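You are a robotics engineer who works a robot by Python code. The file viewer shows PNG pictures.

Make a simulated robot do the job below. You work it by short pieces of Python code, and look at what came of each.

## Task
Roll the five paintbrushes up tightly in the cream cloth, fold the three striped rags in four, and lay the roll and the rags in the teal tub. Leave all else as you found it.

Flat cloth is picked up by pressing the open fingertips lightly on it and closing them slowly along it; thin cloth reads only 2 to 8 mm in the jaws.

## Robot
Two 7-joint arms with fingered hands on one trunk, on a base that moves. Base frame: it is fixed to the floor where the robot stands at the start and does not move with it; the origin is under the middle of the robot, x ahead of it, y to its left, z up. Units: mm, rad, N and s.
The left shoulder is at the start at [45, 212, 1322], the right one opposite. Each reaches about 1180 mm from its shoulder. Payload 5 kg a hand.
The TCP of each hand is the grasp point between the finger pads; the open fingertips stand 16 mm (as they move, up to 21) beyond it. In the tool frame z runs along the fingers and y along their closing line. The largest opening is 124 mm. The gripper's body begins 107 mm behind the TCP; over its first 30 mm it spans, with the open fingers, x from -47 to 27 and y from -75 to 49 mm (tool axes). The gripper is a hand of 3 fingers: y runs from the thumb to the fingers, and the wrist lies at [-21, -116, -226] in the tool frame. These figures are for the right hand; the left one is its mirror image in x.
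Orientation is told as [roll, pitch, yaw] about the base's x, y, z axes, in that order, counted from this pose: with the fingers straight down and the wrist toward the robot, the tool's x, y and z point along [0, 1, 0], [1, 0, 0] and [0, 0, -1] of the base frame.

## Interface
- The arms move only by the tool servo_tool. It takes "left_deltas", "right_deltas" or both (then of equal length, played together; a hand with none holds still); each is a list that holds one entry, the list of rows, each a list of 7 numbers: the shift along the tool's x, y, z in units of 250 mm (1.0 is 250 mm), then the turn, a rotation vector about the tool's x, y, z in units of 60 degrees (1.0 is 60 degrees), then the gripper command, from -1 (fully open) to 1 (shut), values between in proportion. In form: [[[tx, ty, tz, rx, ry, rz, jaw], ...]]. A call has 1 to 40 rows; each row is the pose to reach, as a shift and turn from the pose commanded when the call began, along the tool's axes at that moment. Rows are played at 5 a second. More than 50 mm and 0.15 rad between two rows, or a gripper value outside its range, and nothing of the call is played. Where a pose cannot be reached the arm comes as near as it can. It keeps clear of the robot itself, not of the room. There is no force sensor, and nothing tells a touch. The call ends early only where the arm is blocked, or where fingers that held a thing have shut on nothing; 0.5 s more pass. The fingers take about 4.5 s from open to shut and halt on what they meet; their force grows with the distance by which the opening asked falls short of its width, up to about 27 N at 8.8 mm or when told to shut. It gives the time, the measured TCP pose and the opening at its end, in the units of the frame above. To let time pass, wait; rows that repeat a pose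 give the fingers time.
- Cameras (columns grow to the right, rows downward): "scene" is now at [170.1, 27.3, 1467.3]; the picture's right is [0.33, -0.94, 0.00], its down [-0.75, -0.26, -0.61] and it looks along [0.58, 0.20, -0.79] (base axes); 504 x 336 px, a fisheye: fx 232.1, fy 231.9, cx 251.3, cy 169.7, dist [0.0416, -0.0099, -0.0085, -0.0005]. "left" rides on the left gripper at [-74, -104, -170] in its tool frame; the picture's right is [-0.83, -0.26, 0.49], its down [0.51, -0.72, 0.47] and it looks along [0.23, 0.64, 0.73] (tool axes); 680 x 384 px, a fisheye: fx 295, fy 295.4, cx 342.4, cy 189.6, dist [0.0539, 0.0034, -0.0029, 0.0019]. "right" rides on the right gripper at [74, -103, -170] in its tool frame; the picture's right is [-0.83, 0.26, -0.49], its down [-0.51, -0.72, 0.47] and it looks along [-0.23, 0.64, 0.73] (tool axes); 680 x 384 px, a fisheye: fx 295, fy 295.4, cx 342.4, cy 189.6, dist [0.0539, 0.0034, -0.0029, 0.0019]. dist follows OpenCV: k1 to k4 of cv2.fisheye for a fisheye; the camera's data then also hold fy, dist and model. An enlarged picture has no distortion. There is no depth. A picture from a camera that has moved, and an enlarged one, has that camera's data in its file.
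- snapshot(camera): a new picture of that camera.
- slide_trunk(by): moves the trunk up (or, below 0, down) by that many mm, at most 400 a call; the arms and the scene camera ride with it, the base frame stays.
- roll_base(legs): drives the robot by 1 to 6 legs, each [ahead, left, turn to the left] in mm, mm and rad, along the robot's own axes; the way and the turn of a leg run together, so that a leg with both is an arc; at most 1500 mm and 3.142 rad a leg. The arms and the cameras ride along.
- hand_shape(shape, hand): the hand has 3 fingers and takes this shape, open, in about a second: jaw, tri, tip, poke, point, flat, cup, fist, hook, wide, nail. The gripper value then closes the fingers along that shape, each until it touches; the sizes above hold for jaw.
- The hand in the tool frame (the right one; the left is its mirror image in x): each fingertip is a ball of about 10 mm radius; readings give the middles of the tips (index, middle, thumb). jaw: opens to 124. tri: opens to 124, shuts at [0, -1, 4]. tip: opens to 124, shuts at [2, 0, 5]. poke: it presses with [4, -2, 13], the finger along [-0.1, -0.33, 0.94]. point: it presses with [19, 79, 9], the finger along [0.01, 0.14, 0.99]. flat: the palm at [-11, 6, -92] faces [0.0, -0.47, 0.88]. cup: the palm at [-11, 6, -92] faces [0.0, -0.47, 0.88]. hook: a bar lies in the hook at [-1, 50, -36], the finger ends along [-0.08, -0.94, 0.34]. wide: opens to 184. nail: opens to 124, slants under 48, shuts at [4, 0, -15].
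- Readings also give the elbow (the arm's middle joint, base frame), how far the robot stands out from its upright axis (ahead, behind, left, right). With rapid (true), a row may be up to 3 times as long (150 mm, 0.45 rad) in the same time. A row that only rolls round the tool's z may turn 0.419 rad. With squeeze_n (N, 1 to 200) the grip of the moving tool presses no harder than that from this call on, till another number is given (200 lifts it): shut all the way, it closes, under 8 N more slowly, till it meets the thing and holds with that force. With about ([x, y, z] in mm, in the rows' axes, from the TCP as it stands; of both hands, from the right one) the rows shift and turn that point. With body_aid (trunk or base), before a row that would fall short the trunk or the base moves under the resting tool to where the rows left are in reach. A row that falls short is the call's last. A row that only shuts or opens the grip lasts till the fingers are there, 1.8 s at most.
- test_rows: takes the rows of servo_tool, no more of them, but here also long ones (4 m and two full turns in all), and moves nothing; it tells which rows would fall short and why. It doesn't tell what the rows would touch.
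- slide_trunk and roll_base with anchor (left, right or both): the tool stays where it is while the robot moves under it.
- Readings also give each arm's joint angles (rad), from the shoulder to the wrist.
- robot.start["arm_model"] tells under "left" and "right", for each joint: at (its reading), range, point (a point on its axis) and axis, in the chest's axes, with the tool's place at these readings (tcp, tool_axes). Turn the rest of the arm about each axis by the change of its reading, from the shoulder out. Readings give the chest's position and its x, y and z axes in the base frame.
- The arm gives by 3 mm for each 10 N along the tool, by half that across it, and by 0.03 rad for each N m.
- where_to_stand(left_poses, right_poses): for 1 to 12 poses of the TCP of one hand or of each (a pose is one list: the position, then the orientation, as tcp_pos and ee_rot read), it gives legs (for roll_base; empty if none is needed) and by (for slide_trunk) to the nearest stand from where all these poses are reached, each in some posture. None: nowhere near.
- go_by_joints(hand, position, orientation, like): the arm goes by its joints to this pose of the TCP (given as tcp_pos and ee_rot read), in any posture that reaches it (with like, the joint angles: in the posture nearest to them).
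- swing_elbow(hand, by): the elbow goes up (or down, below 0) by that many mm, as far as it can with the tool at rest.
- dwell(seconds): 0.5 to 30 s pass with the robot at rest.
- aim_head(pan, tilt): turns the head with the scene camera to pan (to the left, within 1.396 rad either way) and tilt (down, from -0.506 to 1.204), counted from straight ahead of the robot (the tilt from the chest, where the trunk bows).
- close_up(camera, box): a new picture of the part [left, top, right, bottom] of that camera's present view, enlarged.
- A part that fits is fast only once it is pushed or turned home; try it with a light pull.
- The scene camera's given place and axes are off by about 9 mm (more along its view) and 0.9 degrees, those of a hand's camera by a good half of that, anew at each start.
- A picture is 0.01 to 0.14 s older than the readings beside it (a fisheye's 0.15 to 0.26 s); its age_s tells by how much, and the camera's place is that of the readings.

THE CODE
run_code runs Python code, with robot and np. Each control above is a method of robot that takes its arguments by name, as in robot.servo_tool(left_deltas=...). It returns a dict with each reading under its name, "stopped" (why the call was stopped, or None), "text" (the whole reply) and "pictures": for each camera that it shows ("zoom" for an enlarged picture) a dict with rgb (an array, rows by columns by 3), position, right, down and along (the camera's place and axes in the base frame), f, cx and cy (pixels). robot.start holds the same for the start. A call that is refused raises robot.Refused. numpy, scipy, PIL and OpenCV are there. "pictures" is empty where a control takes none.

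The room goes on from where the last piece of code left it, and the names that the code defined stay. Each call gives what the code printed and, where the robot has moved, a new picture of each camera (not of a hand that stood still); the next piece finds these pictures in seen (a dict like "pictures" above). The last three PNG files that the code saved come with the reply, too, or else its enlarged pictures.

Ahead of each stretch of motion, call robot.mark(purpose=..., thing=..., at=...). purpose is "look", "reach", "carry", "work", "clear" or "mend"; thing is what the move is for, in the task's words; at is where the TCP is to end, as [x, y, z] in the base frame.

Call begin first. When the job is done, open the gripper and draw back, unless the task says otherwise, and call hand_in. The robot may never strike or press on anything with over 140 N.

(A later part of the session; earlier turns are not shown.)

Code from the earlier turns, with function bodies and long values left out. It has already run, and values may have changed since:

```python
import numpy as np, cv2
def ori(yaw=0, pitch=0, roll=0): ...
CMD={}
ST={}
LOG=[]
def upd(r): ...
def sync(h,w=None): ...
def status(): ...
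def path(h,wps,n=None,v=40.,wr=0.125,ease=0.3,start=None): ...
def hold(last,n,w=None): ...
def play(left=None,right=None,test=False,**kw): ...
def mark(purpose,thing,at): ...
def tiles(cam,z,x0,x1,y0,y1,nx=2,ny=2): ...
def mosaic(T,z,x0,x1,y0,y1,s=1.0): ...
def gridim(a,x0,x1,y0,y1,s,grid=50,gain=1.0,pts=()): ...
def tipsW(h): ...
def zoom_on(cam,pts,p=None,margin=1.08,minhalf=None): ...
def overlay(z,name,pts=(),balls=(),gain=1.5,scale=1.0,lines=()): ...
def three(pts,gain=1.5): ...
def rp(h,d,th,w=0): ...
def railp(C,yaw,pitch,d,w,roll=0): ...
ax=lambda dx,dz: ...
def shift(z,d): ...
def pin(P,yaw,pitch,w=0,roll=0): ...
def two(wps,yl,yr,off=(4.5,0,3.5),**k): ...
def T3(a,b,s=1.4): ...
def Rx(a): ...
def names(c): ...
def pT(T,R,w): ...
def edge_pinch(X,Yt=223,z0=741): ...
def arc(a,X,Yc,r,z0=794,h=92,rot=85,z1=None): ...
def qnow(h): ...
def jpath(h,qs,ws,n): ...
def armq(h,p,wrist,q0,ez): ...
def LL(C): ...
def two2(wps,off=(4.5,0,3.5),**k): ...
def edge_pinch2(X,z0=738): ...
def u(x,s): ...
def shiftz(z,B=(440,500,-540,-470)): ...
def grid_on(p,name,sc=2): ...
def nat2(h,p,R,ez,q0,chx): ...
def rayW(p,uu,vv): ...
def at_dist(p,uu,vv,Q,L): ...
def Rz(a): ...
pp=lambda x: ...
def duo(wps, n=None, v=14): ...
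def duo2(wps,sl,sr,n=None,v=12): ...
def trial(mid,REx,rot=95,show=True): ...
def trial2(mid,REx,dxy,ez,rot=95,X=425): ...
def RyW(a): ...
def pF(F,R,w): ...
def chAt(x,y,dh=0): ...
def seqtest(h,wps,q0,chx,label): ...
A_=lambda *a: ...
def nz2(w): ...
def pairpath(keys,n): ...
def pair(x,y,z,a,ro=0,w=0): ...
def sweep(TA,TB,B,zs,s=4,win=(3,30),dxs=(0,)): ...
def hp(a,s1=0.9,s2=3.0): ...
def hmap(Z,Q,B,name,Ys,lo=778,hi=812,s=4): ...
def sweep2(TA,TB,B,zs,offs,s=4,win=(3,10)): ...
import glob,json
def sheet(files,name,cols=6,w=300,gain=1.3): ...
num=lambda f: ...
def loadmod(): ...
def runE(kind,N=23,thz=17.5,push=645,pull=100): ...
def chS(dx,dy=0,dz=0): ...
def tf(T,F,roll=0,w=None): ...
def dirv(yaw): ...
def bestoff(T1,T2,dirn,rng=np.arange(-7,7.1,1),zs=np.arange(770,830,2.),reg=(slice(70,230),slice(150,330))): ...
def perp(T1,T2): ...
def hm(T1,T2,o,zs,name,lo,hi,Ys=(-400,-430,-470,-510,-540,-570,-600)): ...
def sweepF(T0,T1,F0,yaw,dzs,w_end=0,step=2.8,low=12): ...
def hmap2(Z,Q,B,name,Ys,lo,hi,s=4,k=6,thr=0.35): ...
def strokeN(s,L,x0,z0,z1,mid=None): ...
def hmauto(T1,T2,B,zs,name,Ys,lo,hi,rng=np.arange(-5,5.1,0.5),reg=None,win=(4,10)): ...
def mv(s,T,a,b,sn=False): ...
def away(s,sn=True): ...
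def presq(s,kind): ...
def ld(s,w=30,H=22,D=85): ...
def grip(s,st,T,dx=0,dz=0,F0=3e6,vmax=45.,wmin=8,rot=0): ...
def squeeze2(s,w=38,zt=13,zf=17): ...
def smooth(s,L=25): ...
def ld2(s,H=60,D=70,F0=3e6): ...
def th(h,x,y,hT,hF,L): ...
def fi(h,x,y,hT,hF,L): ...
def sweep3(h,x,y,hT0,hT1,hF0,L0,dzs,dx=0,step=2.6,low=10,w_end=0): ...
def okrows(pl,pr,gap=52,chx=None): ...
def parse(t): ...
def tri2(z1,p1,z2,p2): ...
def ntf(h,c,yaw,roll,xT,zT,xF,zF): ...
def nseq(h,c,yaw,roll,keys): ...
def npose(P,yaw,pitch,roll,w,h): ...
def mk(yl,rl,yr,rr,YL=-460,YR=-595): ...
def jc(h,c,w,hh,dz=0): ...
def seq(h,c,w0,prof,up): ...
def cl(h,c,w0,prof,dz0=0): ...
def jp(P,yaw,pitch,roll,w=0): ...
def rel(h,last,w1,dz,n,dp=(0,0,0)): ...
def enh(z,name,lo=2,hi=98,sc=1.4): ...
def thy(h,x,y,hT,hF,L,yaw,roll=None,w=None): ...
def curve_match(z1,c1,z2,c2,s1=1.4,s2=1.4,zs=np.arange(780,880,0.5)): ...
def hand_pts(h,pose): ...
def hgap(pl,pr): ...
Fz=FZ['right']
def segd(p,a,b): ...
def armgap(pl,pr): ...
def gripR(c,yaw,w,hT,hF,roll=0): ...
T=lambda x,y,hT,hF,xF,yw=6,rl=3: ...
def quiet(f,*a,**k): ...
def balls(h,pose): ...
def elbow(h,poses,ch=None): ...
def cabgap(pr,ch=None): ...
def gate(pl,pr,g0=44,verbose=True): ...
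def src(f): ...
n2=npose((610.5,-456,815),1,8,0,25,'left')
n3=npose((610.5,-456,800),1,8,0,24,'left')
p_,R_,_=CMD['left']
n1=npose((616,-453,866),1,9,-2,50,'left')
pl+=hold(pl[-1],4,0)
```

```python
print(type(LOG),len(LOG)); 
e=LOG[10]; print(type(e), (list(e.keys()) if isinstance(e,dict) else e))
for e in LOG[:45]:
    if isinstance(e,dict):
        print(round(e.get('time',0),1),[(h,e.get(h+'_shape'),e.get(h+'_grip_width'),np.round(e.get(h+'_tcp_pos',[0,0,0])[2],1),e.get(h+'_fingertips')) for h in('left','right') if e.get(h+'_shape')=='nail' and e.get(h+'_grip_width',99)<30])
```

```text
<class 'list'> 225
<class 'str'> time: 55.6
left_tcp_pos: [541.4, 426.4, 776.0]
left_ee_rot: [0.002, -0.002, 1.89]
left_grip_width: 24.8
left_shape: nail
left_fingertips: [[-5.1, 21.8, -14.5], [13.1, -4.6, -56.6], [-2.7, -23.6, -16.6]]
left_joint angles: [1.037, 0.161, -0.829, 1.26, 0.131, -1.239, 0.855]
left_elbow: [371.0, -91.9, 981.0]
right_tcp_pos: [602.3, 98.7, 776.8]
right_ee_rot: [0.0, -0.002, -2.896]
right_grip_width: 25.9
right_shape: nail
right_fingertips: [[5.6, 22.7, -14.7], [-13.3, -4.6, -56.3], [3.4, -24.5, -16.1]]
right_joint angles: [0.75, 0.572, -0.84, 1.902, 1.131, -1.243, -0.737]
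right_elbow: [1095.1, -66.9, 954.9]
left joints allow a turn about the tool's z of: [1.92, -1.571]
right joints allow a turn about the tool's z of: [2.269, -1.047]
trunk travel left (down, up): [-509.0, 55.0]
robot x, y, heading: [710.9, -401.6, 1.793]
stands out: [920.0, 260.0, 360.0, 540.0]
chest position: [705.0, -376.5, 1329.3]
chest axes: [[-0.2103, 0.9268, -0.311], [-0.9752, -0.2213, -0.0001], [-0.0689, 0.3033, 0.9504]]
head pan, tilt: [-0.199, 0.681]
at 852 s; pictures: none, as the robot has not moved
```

```python
for e in LOG[:30]:
    d=dict(l.split(': ',1) for l in e.split('\n') if ': ' in l)
    print(d.get('time'),[(h[0],d.get(h+'_shape'),d.get(h+'_grip_width'),json.loads(d[h+'_tcp_pos'])[2],d.get(h+'_fingertips') if float(d.get(h+'_grip_width'))<20 else '') for h in('left','right') if h+'_tcp_pos' in d])
```

```text
2.5 [('l', 'jaw', '123.6', 1084.4, ''), ('r', 'jaw', '123.8', 1019.6, '')]
28.8 [('l', 'nail', '28.6', 826.0, ''), ('r', 'nail', '27.1', 825.2, '')]
31.6 [('l', 'nail', '26.6', 776.0, ''), ('r', 'nail', '27.3', 777.4, '')]
32.9 [('l', 'nail', '25.3', 775.4, ''), ('r', 'nail', '25.5', 777.0, '')]
35.0 [('l', 'nail', '7.2', 775.0, '[[-5.6, 12.0, -15.8], [12.1, -4.5, -68.2], [-3.3, -15.5, -17.5]]'), ('r', 'nail', '9.8', 776.1, '[[6.2, 12.2, -16.0], [-13.0, -3.6, -67.3], [3.4, -17.0, -17.2]]')]
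39.6 [('l', 'nail', '6.8', 840.4, '[[-5.6, 12.0, -15.8], [12.1, -4.5, -68.2], [-3.3, -15.5, -17.5]]'), ('r', 'nail', '7.9', 792.5, '[[5.9, 12.0, -15.6], [-12.9, -4.2, -69.0], [3.4, -17.0, -17.2]]')]
42.2 [('l', 'nail', '6.8', 840.5, '[[-5.6, 12.0, -15.8], [12.1, -4.5, -68.2], [-3.3, -15.5, -17.5]]'), ('r', 'nail', '22.1', 780.2, '')]
46.0 [('l', 'nail', '6.8', 797.4, '[[-5.6, 12.0, -15.8], [12.1, -4.5, -68.2], [-3.3, -15.5, -17.5]]'), ('r', 'nail', '25.3', 870.0, '')]
47.9 [('l', 'nail', '21.0', 792.6, ''), ('r', 'nail', '25.3', 870.0, '')]
53.7 [('l', 'nail', '24.8', 813.5, ''), ('r', 'nail', '25.3', 811.6, '')]
55.6 [('l', 'nail', '24.8', 776.0, ''), ('r', 'nail', '25.9', 776.8, '')]
57.5 [('l', 'nail', '6.8', 776.0, '[[-5.7, 10.0, -14.4], [13.7, -4.5, -66.1], [-3.3, -16.4, -17.3]]'), ('r', 'nail', '8.1', 776.4, '[[5.4, 11.5, -14.8], [-13.1, -4.8, -64.5], [3.4, -16.7, -17.2]]')]
61.9 [('l', 'nail', '4.6', 835.8, '[[-6.6, 10.8, -14.1], [12.9, -4.2, -68.1], [-2.8, -14.7, -15.9]]'), ('r', 'nail', '5.8', 798.9, '[[5.4, 11.5, -14.8], [-12.7, -2.4, -69.1], [3.6, -15.1, -16.0]]')]
63.9 [('l', 'nail', '4.6', 835.7, '[[-6.6, 10.8, -14.1], [12.9, -4.2, -68.1], [-2.8, -14.7, -15.9]]'), ('r', 'nail', '22.3', 793.4, '')]
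67.7 [('l', 'nail', '4.8', 804.0, '[[-6.6, 10.8, -14.1], [12.9, -4.2, -68.1], [-2.8, -15.7, -16.7]]'), ('r', 'nail', '25.6', 870.1, '')]
69.7 [('l', 'nail', '20.6', 791.8, ''), ('r', 'nail', '25.6', 870.0, '')]
73.1 [('l', 'nail', '23.8', 801.5, ''), ('r', 'nail', '25.6', 870.2, '')]
75.4 [('l', 'nail', '24.3', 776.4, ''), ('r', 'nail', '25.6', 870.0, '')]
77.3 [('l', 'nail', '6.8', 775.8, '[[-6.5, 11.7, -15.6], [12.7, -4.4, -66.1], [-3.3, -15.9, -17.3]]'), ('r', 'nail', '25.6', 870.2, '')]
81.2 [('l', 'nail', '6.8', 802.8, '[[-6.5, 11.7, -15.6], [11.6, -4.2, -67.7], [-3.3, -15.9, -17.3]]'), ('r', 'nail', '25.6', 870.2, '')]
83.7 [('l', 'nail', '18.8', 791.4, '[[-5.6, 20.1, -13.7], [12.7, -5.6, -56.4], [-1.7, -20.2, -16.1]]'), ('r', 'nail', '25.6', 870.0, '')]
85.8 [('l', 'nail', '49.6', 836.0, ''), ('r', 'nail', '25.6', 869.9, '')]
90.0 [('l', 'jaw', '45.9', 832.0, ''), ('r', 'nail', '25.6', 870.0, '')]
91.5 [('l', 'jaw', '45.4', 806.7, ''), ('r', 'nail', '25.6', 870.1, '')]
92.4 [('l', 'jaw', '45.4', 804.4, ''), ('r', 'nail', '25.6', 870.1, '')]
94.4 [('l', 'jaw', '45.0', 801.4, ''), ('r', 'nail', '25.6', 869.9, '')]
98.3 [('l', 'jaw', '33.6', 812.4, ''), ('r', 'nail', '25.6', 870.1, '')]
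100.0 [('l', 'jaw', '27.1', 796.2, ''), ('r', 'nail', '25.6', 870.0, '')]
101.7 [('l', 'jaw', '4.6', 796.4, '[[-9.4, 11.5, 4.8], [16.6, 11.0, 5.3], [0.0, -14.9, 5.0]]'), ('r', 'nail', '25.6', 870.2, '')]
103.2 [('l', 'jaw', '0.0', 826.3, '[[-8.8, 6.9, 4.9], [14.6, 5.2, 4.4], [0.1, -7.7, 4.1]]'), ('r', 'nail', '25.6', 870.5, '')]
at 852 s; pictures: none, as the robot has not moved
```

```python
p_,R_,_=CMD['left']
pl=[(p_+[0,0,dz],R_,0) for dz in (3,8,15,22)]
mark('mend','fifth paintbrush',pl[-1][0])
play(pl,None,squeeze_n=8)
status(); print(ST['left_fingertips'])
three([(570,-410,790),(680,-410,790),(570,-640,790),(680,-640,790)])
```

```text
left W [ 619.6 -455.1  804.1] ypr [-2.2  0.2  0. ] w 4.0 | cmd-meas [ 0.9  0.1 -0.1] [-0.  -0.2  0.2] elbow [ 523.   13. 1056.] q [1.73, -0.21, -1.58, 1.3, 0.59, -1.59, 1.65]
right W [ 711.1 -612.   925.7] ypr [-3.1 -7.9 -4.8] w 31.5 | cmd-meas [ 0.3  0.4 -0.4] [-0.2 -0.1  0.1] elbow [ 169. -572.  938.] q [0.99, 0.81, -0.07, 1.69, 0.79, -1.3, 0.0]
t 852.7 stopped None trunk [-408.0, 155.0]
[[-5.3, 11.0, -13.9], [13.0, -3.5, -70.3], [-2.5, -15.4, -16.0]]
at 853 s; pictures: scene, left, a.png, b.png, c.png
```

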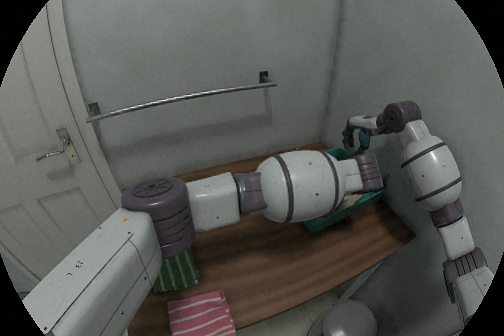

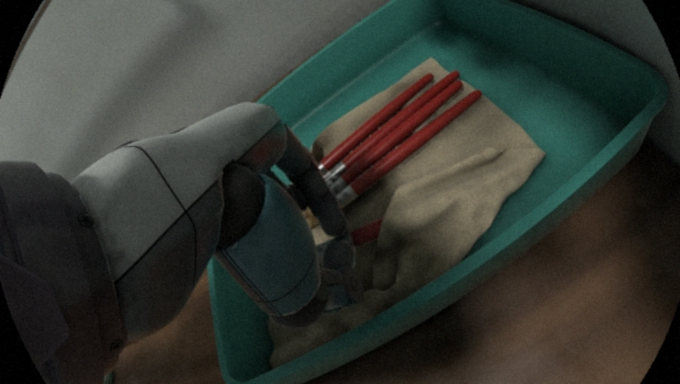

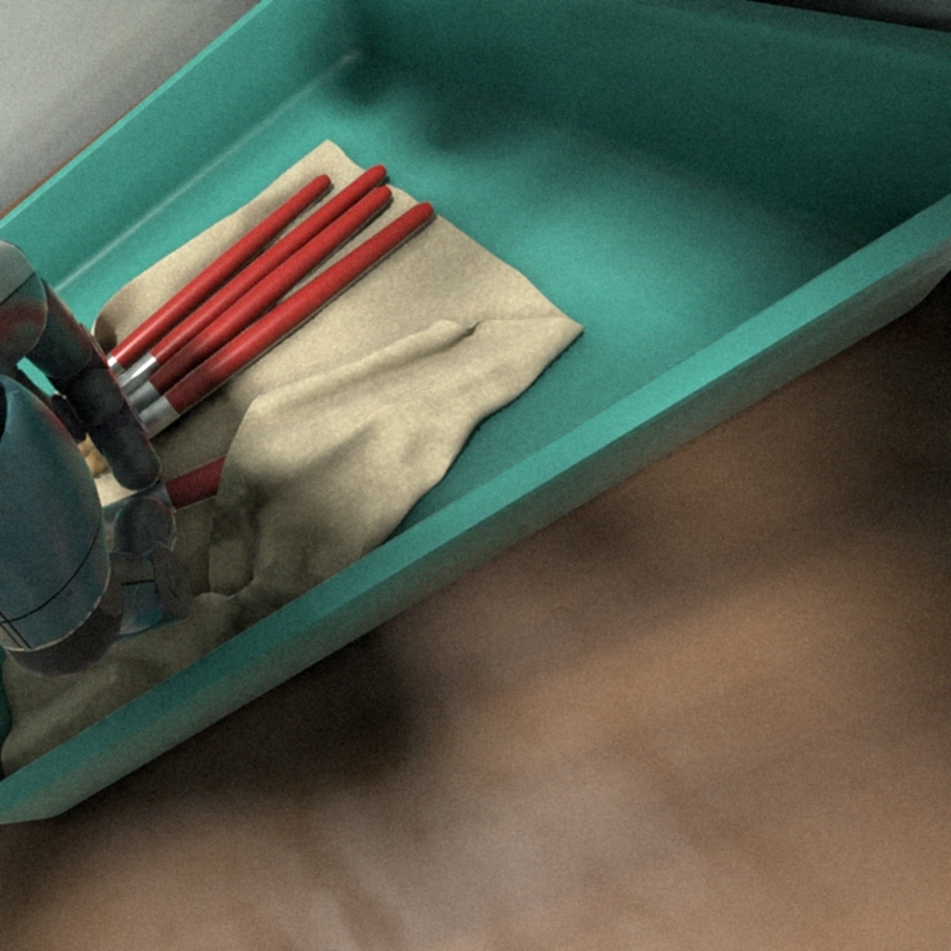

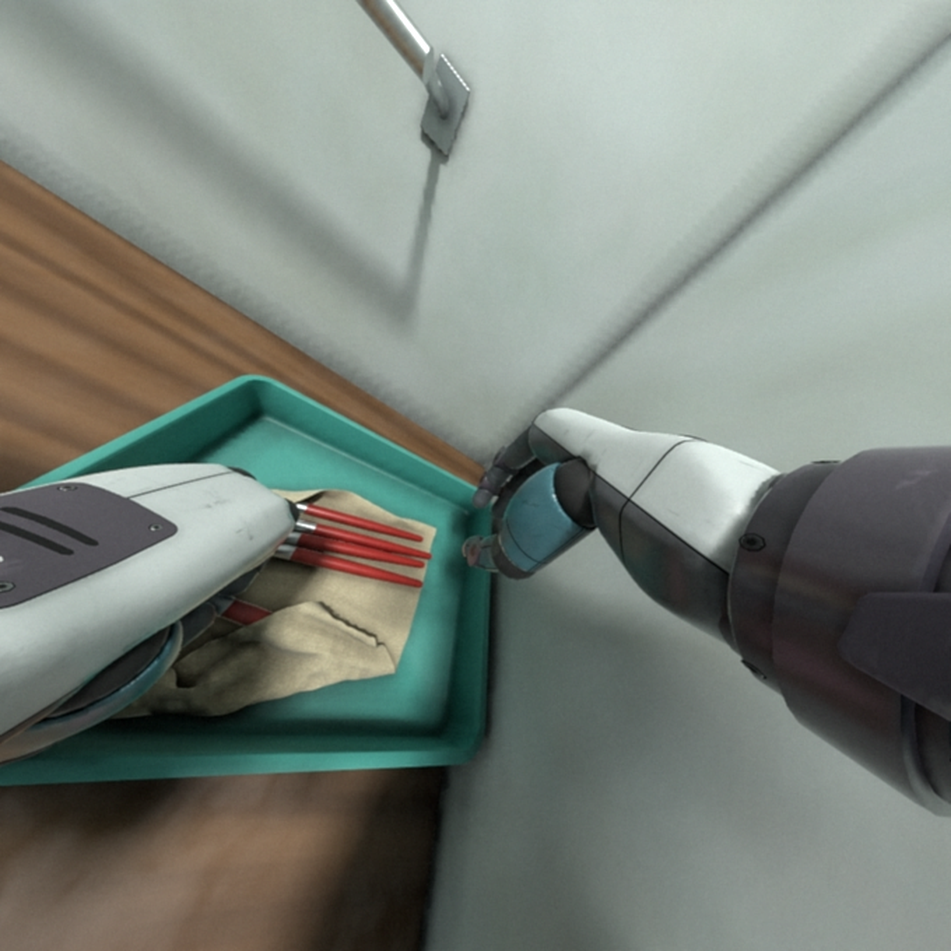

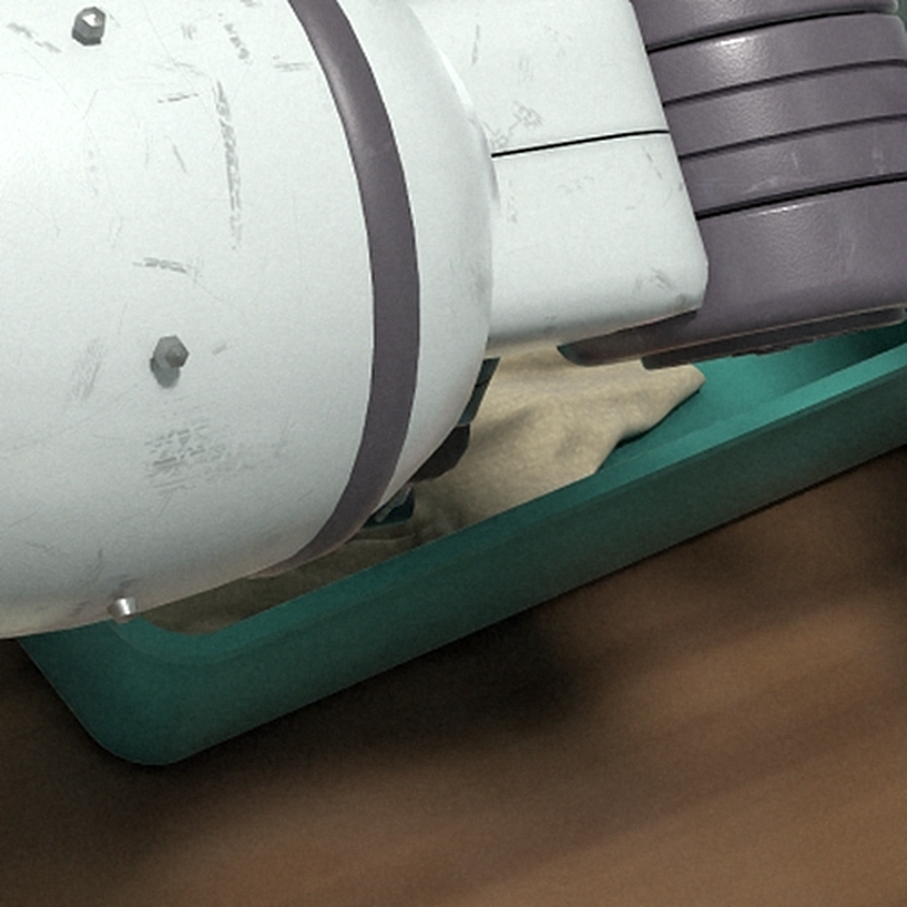

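```python
p_,R_,_=CMD['left']
l4=(np.array([619,-461,783.3+58]),ori(-4,3,-10),0)
pl=path('left',[l4],n=7)
if gate(pl,None):
    mark('mend','cream cloth',l4[0])
    play(pl,None,squeeze_n=8)
    status(); print(ST['left_fingertips'])
    three([(585,-470,800),(670,-470,800),(585,-625,790),(670,-625,790)])
```

```text
left err 0.2 margin [1.24, 0.2, 0.99, 1.1, 2.26, 0.42, 1.32] elbowY 15.0 wristY -427.0 max dw 0.0 | hgap 75 arm 136 cab 220 -> True
left W [ 618.7 -460.7  841.6] ypr [-4.1  3.2 -9.9] w 3.9 | cmd-meas [ 0.3 -0.3 -0.3] [-0.1 -0.2  0.1] elbow [ 539.   49. 1054.] q [1.73, -0.13, -1.5, 1.41, 0.61, -1.51, 1.68]
right W [ 711.3 -611.9  925.6] ypr [-3.1 -7.9 -4.8] w 31.5 | cmd-meas [ 0.1  0.3 -0.3] [-0.2 -0.1  0.1] elbow [ 169. -572.  938.] q [0.99, 0.81, -0.07, 1.69, 0.79, -1.3, 0.0]
t 854.7 stopped None trunk [-408.0, 155.0]
[[-5.3, 11.0, -13.9], [13.0, -3.5, -70.3], [-2.5, -15.4, -16.0]]
at 855 s; pictures: scene, left, a.png, b.png, c.png
```

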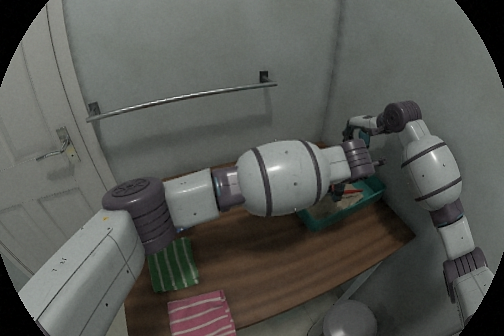

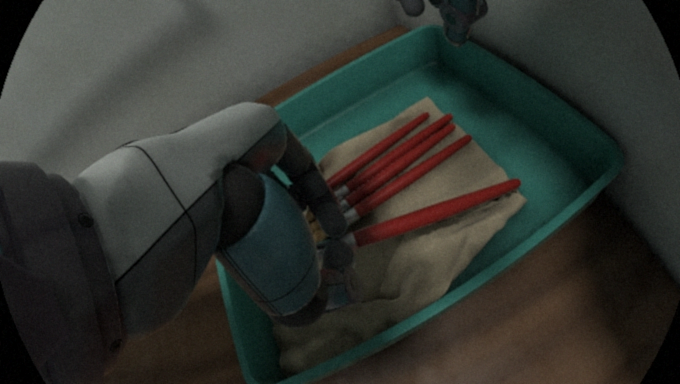

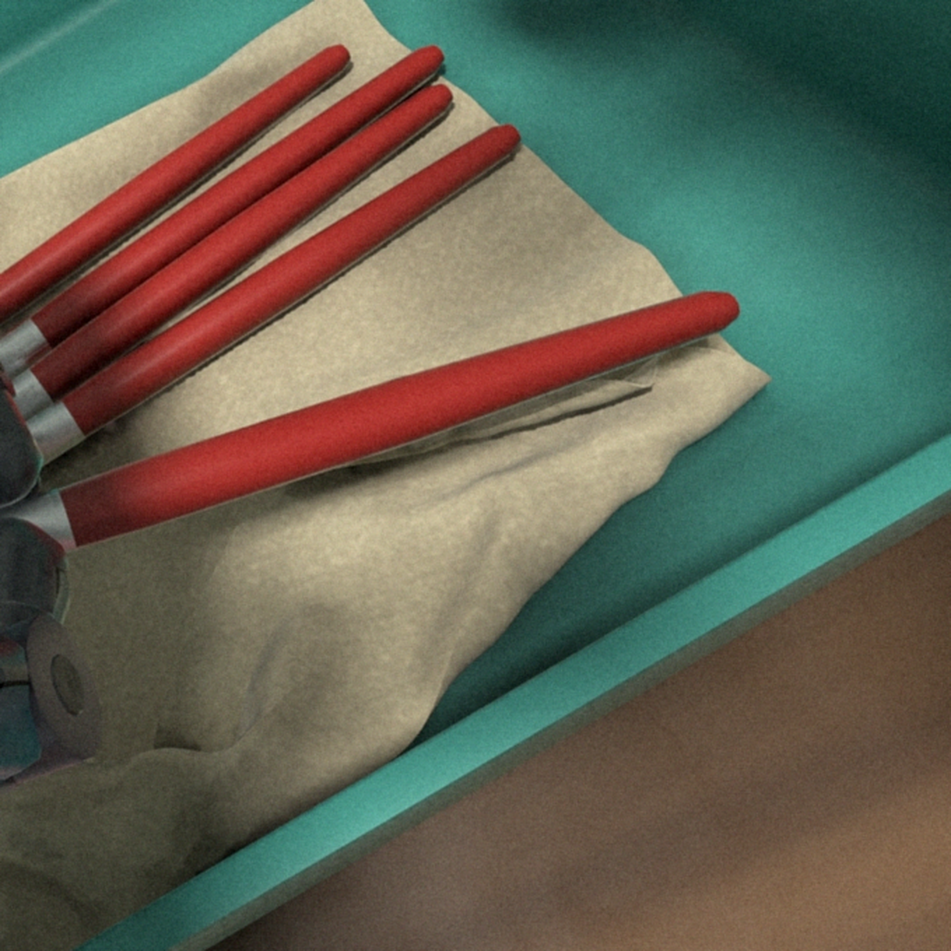

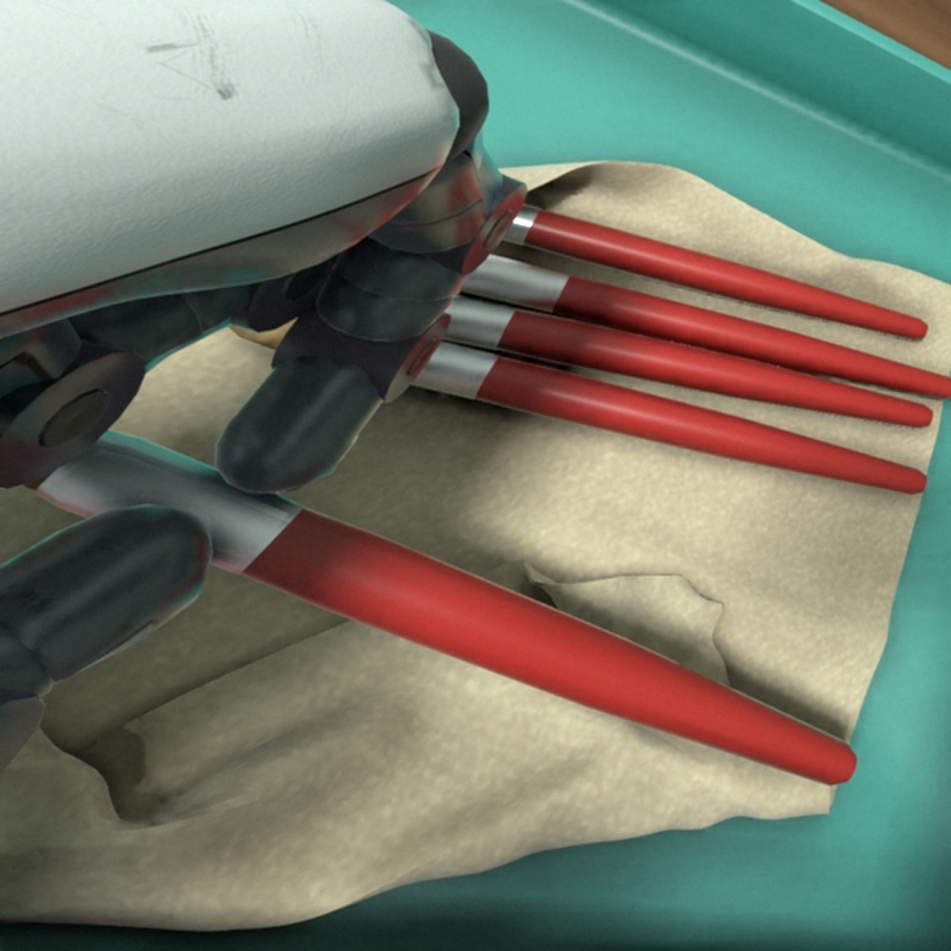

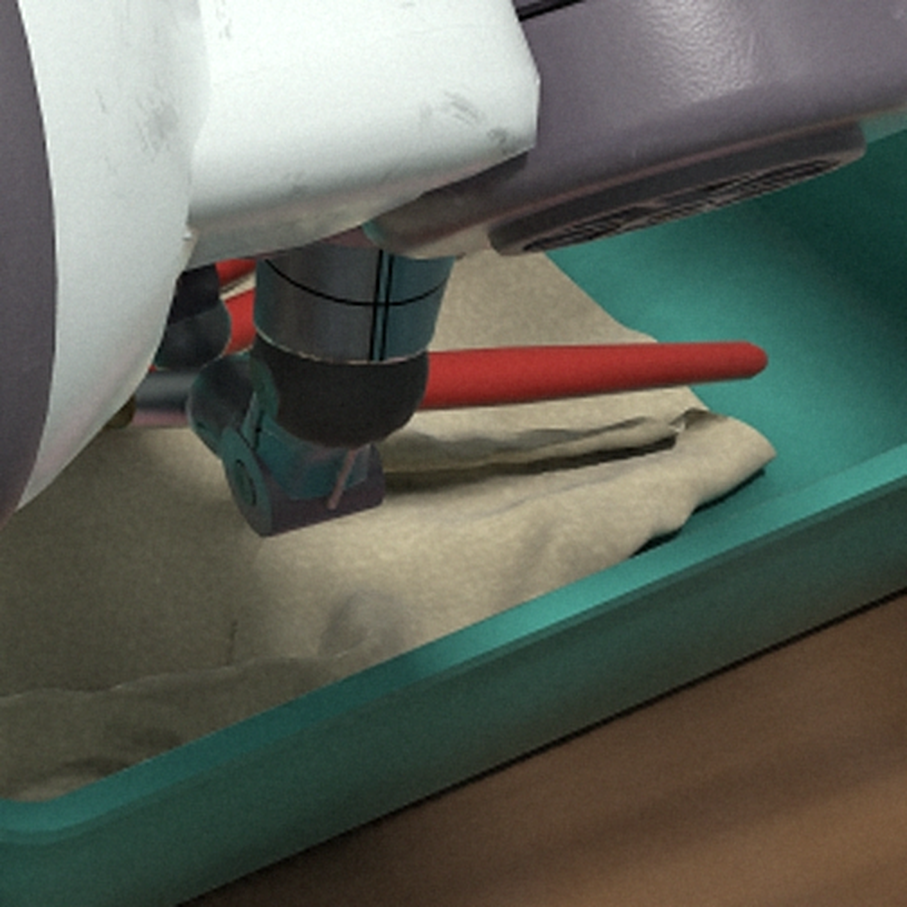

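```python
l5=(np.array([625,-440,783.3+85]),ori(-4,3,-8),0)
l6=(np.array([640,-325,783.3+92]),ori(-2,3,-5),0)
pl=path('left',[l5,l6],n=9)
if gate(pl,None):
    mark('mend','fifth paintbrush',l6[0])
    play(pl,None,squeeze_n=8)
    status()
    B=(550,690,-640,-440)
    gridim(mosaic(tiles('left',792,*B,2,2),792,*B,s=5),*B,5,grid=10,gain=1.5).save('a.png')
    gridim(mosaic(tiles('right',792,*B,2,2),792,*B,s=5),*B,5,grid=10,gain=1.5).save('b.png')
    zs=zoom_on('scene',[(590,-480,790),(660,-480,790),(590,-625,790),(660,-625,790)]); overlay(zs,'c.png',gain=1.5,scale=1.8)
```

```text
left err 0.3 margin [1.2, 0.28, 1.07, 0.81, 2.19, 0.35, 1.32] elbowY 51.0 wristY -391.0 max dw 0.0 | hgap 75 arm 126 cab 221 -> True
left W [ 639.9 -325.2  875.2] ypr [-1.9  3.  -5.1] w 3.9 | cmd-meas [0.1 0.2 0.1] [ 0.1  0.  -0.1] elbow [ 580.  161. 1093.] q [1.82, 0.12, -1.53, 1.7, 0.72, -1.61, 1.72]
right W [ 711.1 -612.   925.6] ypr [-3.1 -7.9 -4.8] w 31.5 | cmd-meas [ 0.3  0.4 -0.3] [-0.2 -0.1  0.1] elbow [ 169. -572.  938.] q [0.99, 0.81, -0.07, 1.69, 0.79, -1.3, 0.0]
t 857.0 stopped None trunk [-408.0, 155.0]
at 857 s; pictures: scene, left, a.png, b.png, c.png
```

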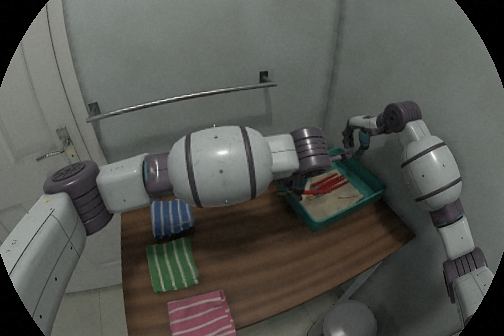

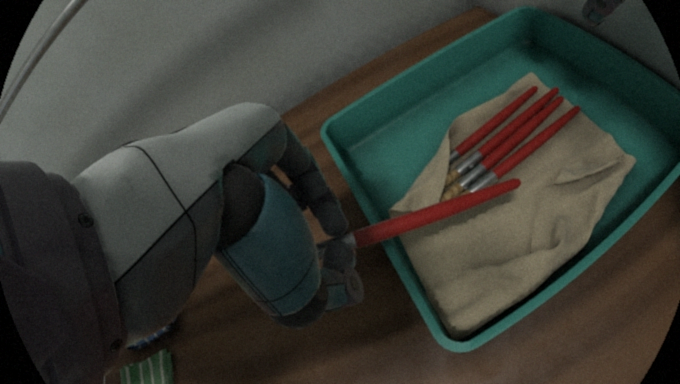

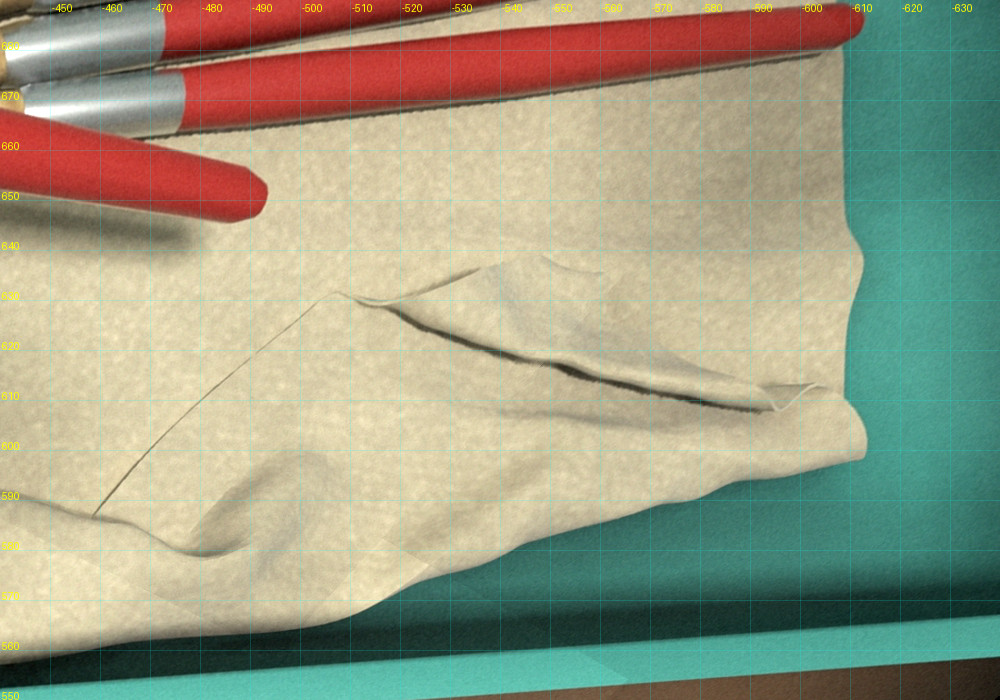

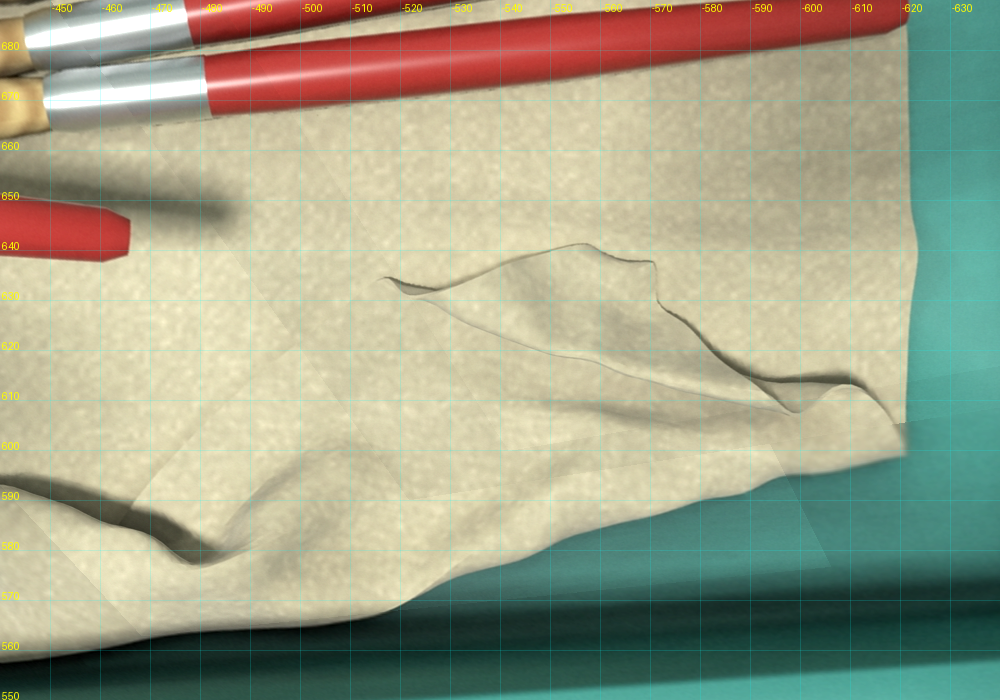

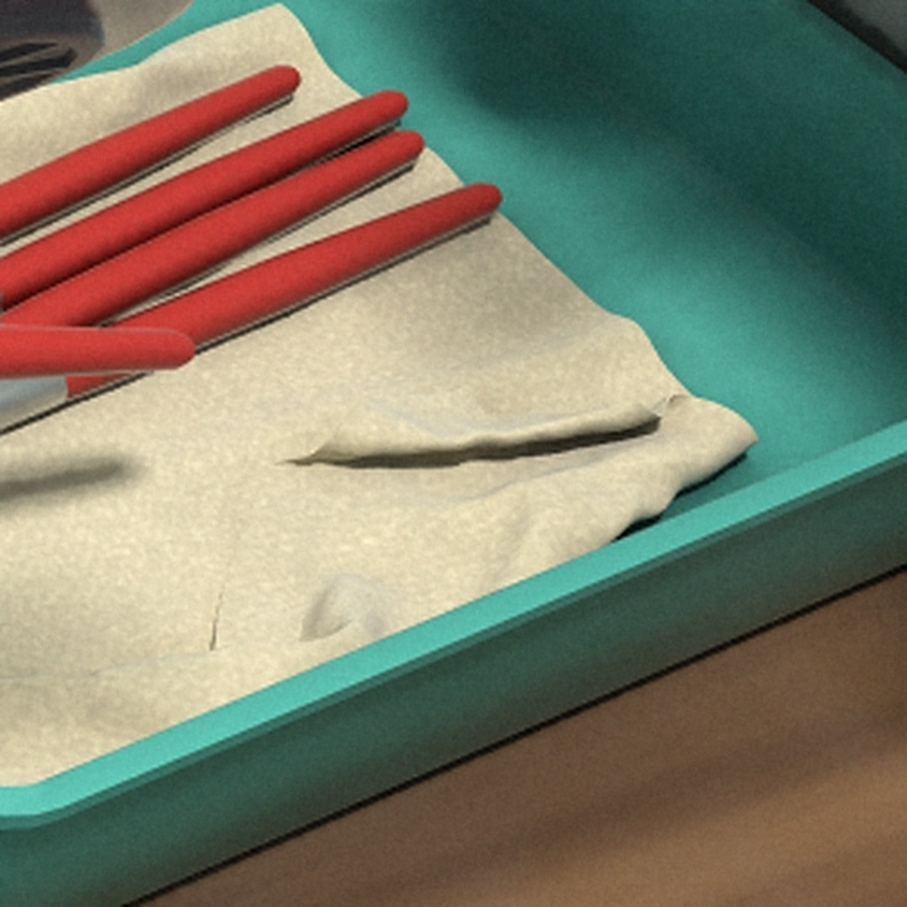

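```python
zl=zoom_on('left',[(640,-480,870),(640,-380,870)],minhalf=None); zr=zoom_on('right',[(640,-490,860),(640,-400,870)])
def redmask(z):
    a=z['rgb'].astype(float); return (a[...,0]>1.9*a[...,1])&(a[...,0]>40)
overlay(zl,'a.png',gain=1.5,scale=1.4); overlay(zr,'b.png',gain=1.5,scale=1.4)
print(np.round(zl['position']),np.round(zr['position']))
def closest(p1,d1,p2,d2):
    d1=d1/np.linalg.norm(d1); d2=d2/np.linalg.norm(d2)
    t=np.linalg.lstsq(np.c_[d1,-d2],p2-p1,rcond=None)[0]; a=p1+t[0]*d1; b=p2+t[1]*d2; return (a+b)/2,np.linalg.norm(a-b)
print(closest(zl['position'],np.array([651,-491,792])-zl['position'],zr['position'],np.array([644,-464,792])-zr['position']))
print(tipsW('left'))
```

```text
[ 542. -378. 1059.] [ 592. -515. 1072.]
(array([ 634.8, -472.4,  835.1]), np.float64(2.653082183134782))
[[ 651.5 -329.6  888.9]
 [ 640.6 -306.   944.2]
 [ 625.4 -325.8  892.1]]
at 857 s; pictures: a.png, b.png
```

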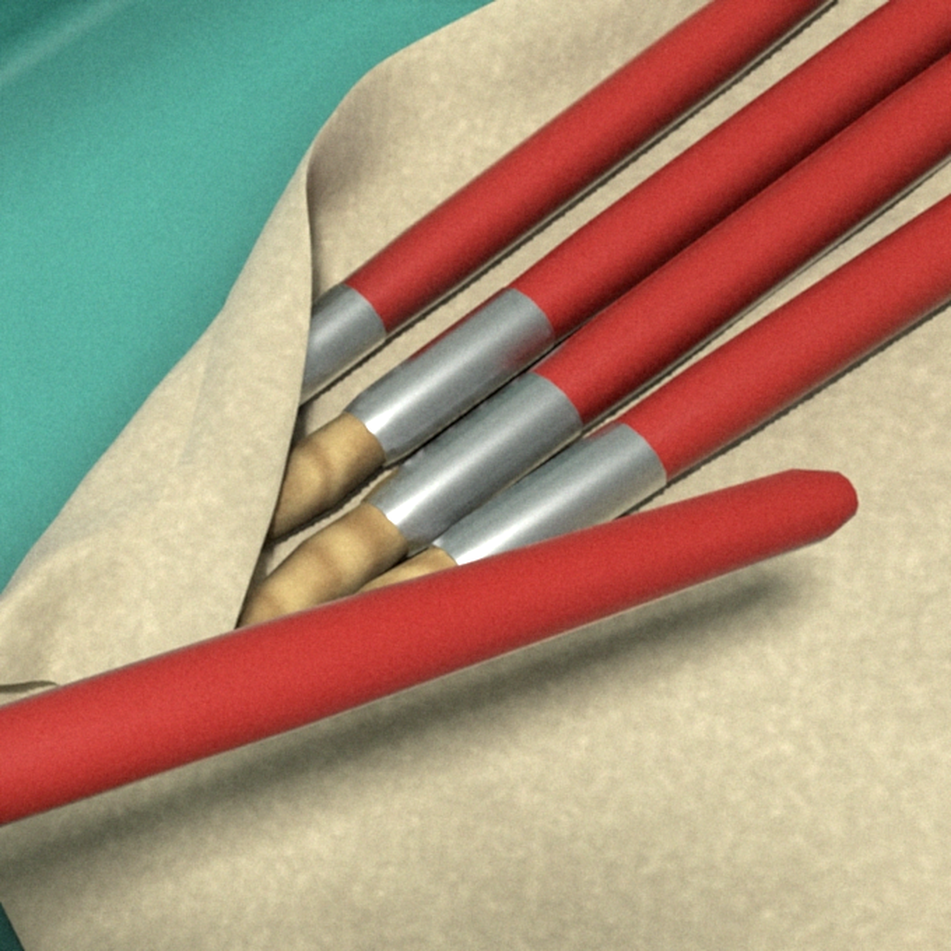

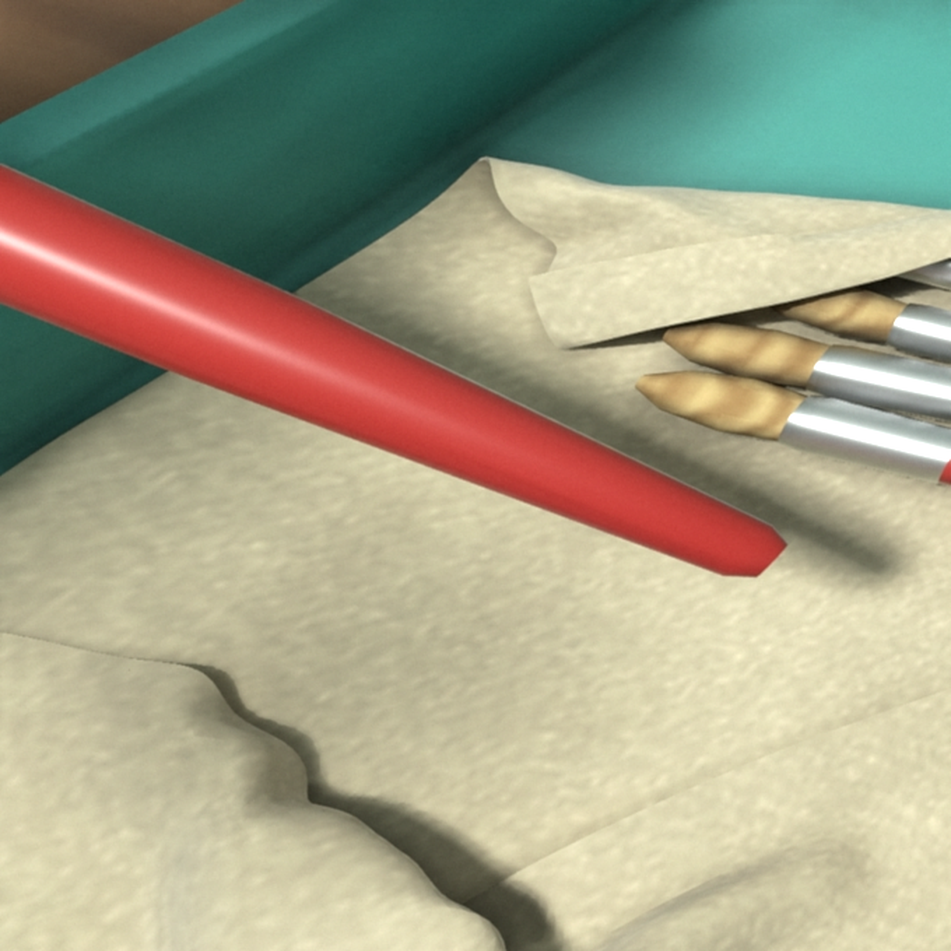

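```python
mark('mend','paintbrushes',CMD['right'][0])
r=robot.hand_shape(shape='nail',hand='right'); upd(r); sync('right',112)
status()
B=(640,790,-640,-420)
gridim(mosaic(tiles('right',794,*B,2,2),794,*B,s=5),*B,5,grid=10,gain=1.5).save('a.png')
```

```text
left W [ 640.  -325.2  875.2] ypr [-1.9  3.  -5. ] w 3.9 | cmd-meas [-0.   0.2  0.1] [-0.   0.  -0.1] elbow [ 580.  160. 1093.] q [1.82, 0.12, -1.53, 1.7, 0.72, -1.62, 1.72]
right W [ 711.2 -612.   925.7] ypr [-3.1 -7.9 -4.8] w 116.8 | cmd-meas [0. 0. 0.] [0. 0. 0.] elbow [ 169. -572.  938.] q [0.99, 0.81, -0.07, 1.69, 0.79, -1.3, 0.0]
t 857.9 stopped None trunk [-408.0, 155.0]
at 858 s; pictures: scene, right, a.png
```

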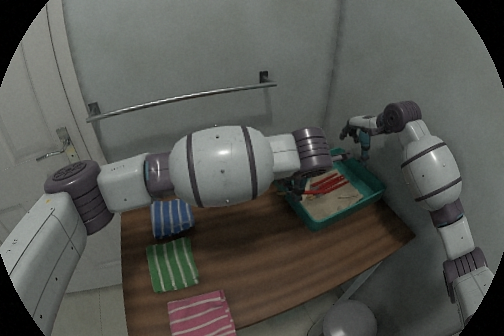

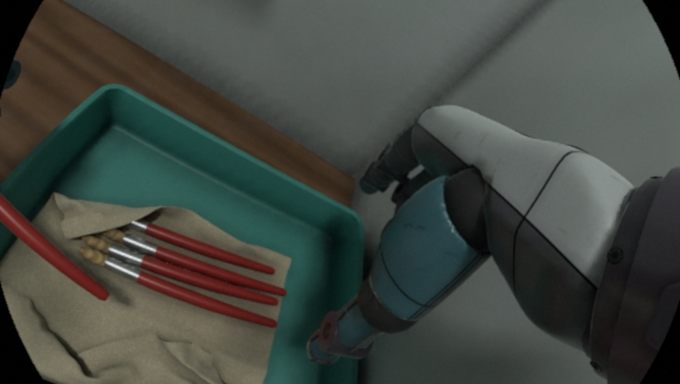

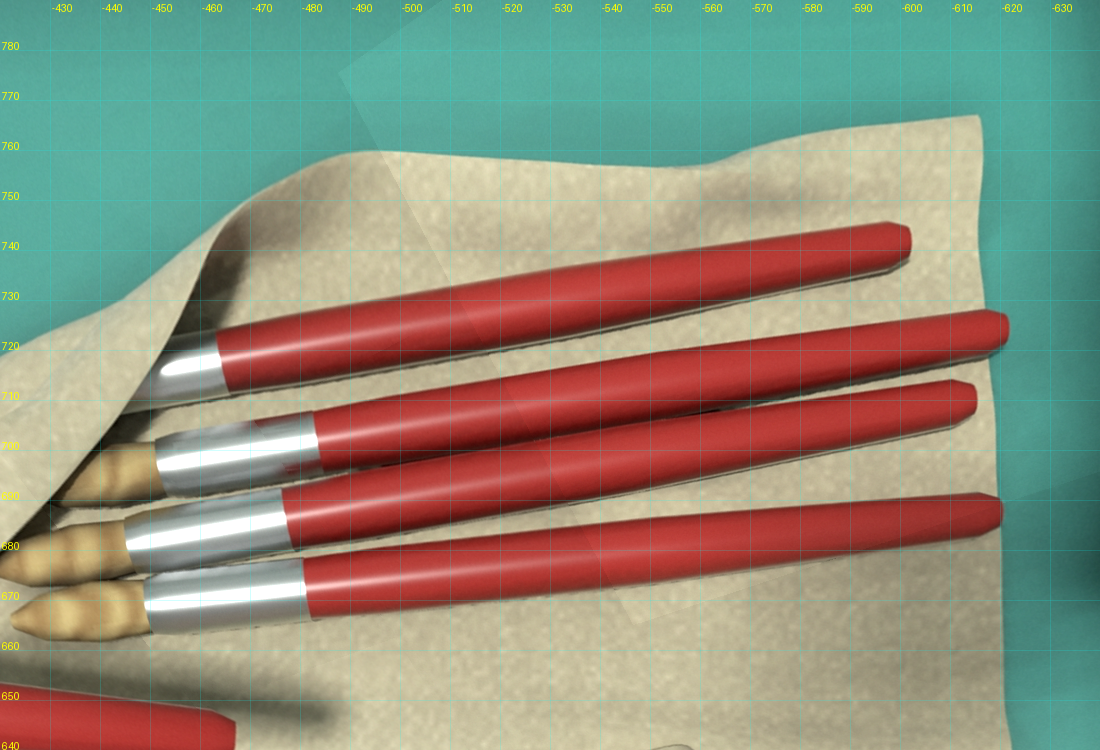

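```python
def setw(rows,ws):
    return [(q[0],q[1],float(w)) for q,w in zip(rows,ws)]
def ramp(w0,w1,n,step=5.3):
    s=np.sign(w1-w0); return [w0+s*min(abs(w1-w0),step*(k+1)) for k in range(n)]
def pad(pl,pr):
    n=max(len(pl),len(pr)); return pl+hold(pl[-1],n-len(pl)), pr+hold(pr[-1],n-len(pr))
pl=path('left',[(np.array([665,-290,925.]),ori(-2,0,-5),0),(np.array([760,-175,905.]),ori(0,0,-3),0),(np.array([803,-148,840.]),ori(0,0,0),0),(np.array([805,-150,795.]),ori(0,0,0),0),(np.array([805,-152,777.5]),ori(0,0,0),0)],n=20)
r1=npose((680,-555,Fz+105),3,-3,-3,60,'right'); r2=npose((669,-537,Fz+45),5,0,0,20,'right'); r3=npose((668,-536,Fz+27),5,0,0,18,'right')
pr=path('right',[r1,r2,r3],n=20); pr=setw(pr,ramp(116,18,20))
print([(np.round(q[0]).tolist(),round(q[2])) for q in pr[::3]])
if gate(pl,pr):
    mark('mend','paintbrushes',pr[-1][0])
    play(pl,pr)
    status(); print(tipsW('right')-[0,0,Fz])
    zr=zoom_on('right',[(640,-500,795),(730,-500,795),(640,-580,795),(730,-580,795)]); overlay(zr,'b.png',gain=1.5,scale=1.4,pts=[tipsW('right')[0],tipsW('right')[2]])
    zl=zoom_on('left',[(780,-90,785),(830,-90,785),(780,-310,785),(830,-310,785)]); overlay(zl,'a.png',gain=1.5,scale=1.4)
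    zs=zoom_on('scene',[(640,-480,795),(730,-480,795),(640,-600,795),(730,-600,795)]); overlay(zs,'c.png',gain=1.5,scale=1.8)
```

```text
[([710.0, -610.0, 925.0], 111), ([701.0, -592.0, 914.0], 95), ([689.0, -571.0, 896.0], 79), ([681.0, -556.0, 876.0], 63), ([674.0, -545.0, 850.0], 47), ([669.0, -538.0, 821.0], 31), ([668.0, -536.0, 801.0], 18)]
left err 0.3 margin [1.08, 0.53, 0.98, 0.72, 2.12, 0.36, 1.29] elbowY 163.0 wristY -278.0 max dw 0.0
right err 0.1 margin [1.98, 1.17, 2.46, 0.75, 1.98, 0.68, 2.93] elbowY -571.0 wristY -605.0 max dw 5.3
camgap 146 | hgap 145 arm 229 cab 171 -> True
left W [ 805.4 -152.7  777.6] ypr [-0.3  0.2 -0.3] w 4.2 | cmd-meas [-0.4  0.7 -0.1] [ 0.3 -0.2  0.3] elbow [ 573.  291. 1073.] q [1.77, 0.39, -1.59, 1.57, 0.64, -1.34, 1.5]
right W [ 667.4 -535.5  797.6] ypr [5.1 0.  0.1] w 19.2 | cmd-meas [ 0.6 -0.5  0.4] [-0.1 -0.  -0.1] elbow [ 129. -550.  897.] q [0.83, 0.78, -0.11, 1.72, 0.88, -1.27, -0.07]
t 862.6 stopped None trunk [-408.0, 155.0]
[[ 686.4 -528.    26.6]
 [ 664.6 -549.    68.1]
 [ 646.7 -535.2   28.8]]
at 863 s; pictures: scene, right, left, b.png, a.png, c.png
```

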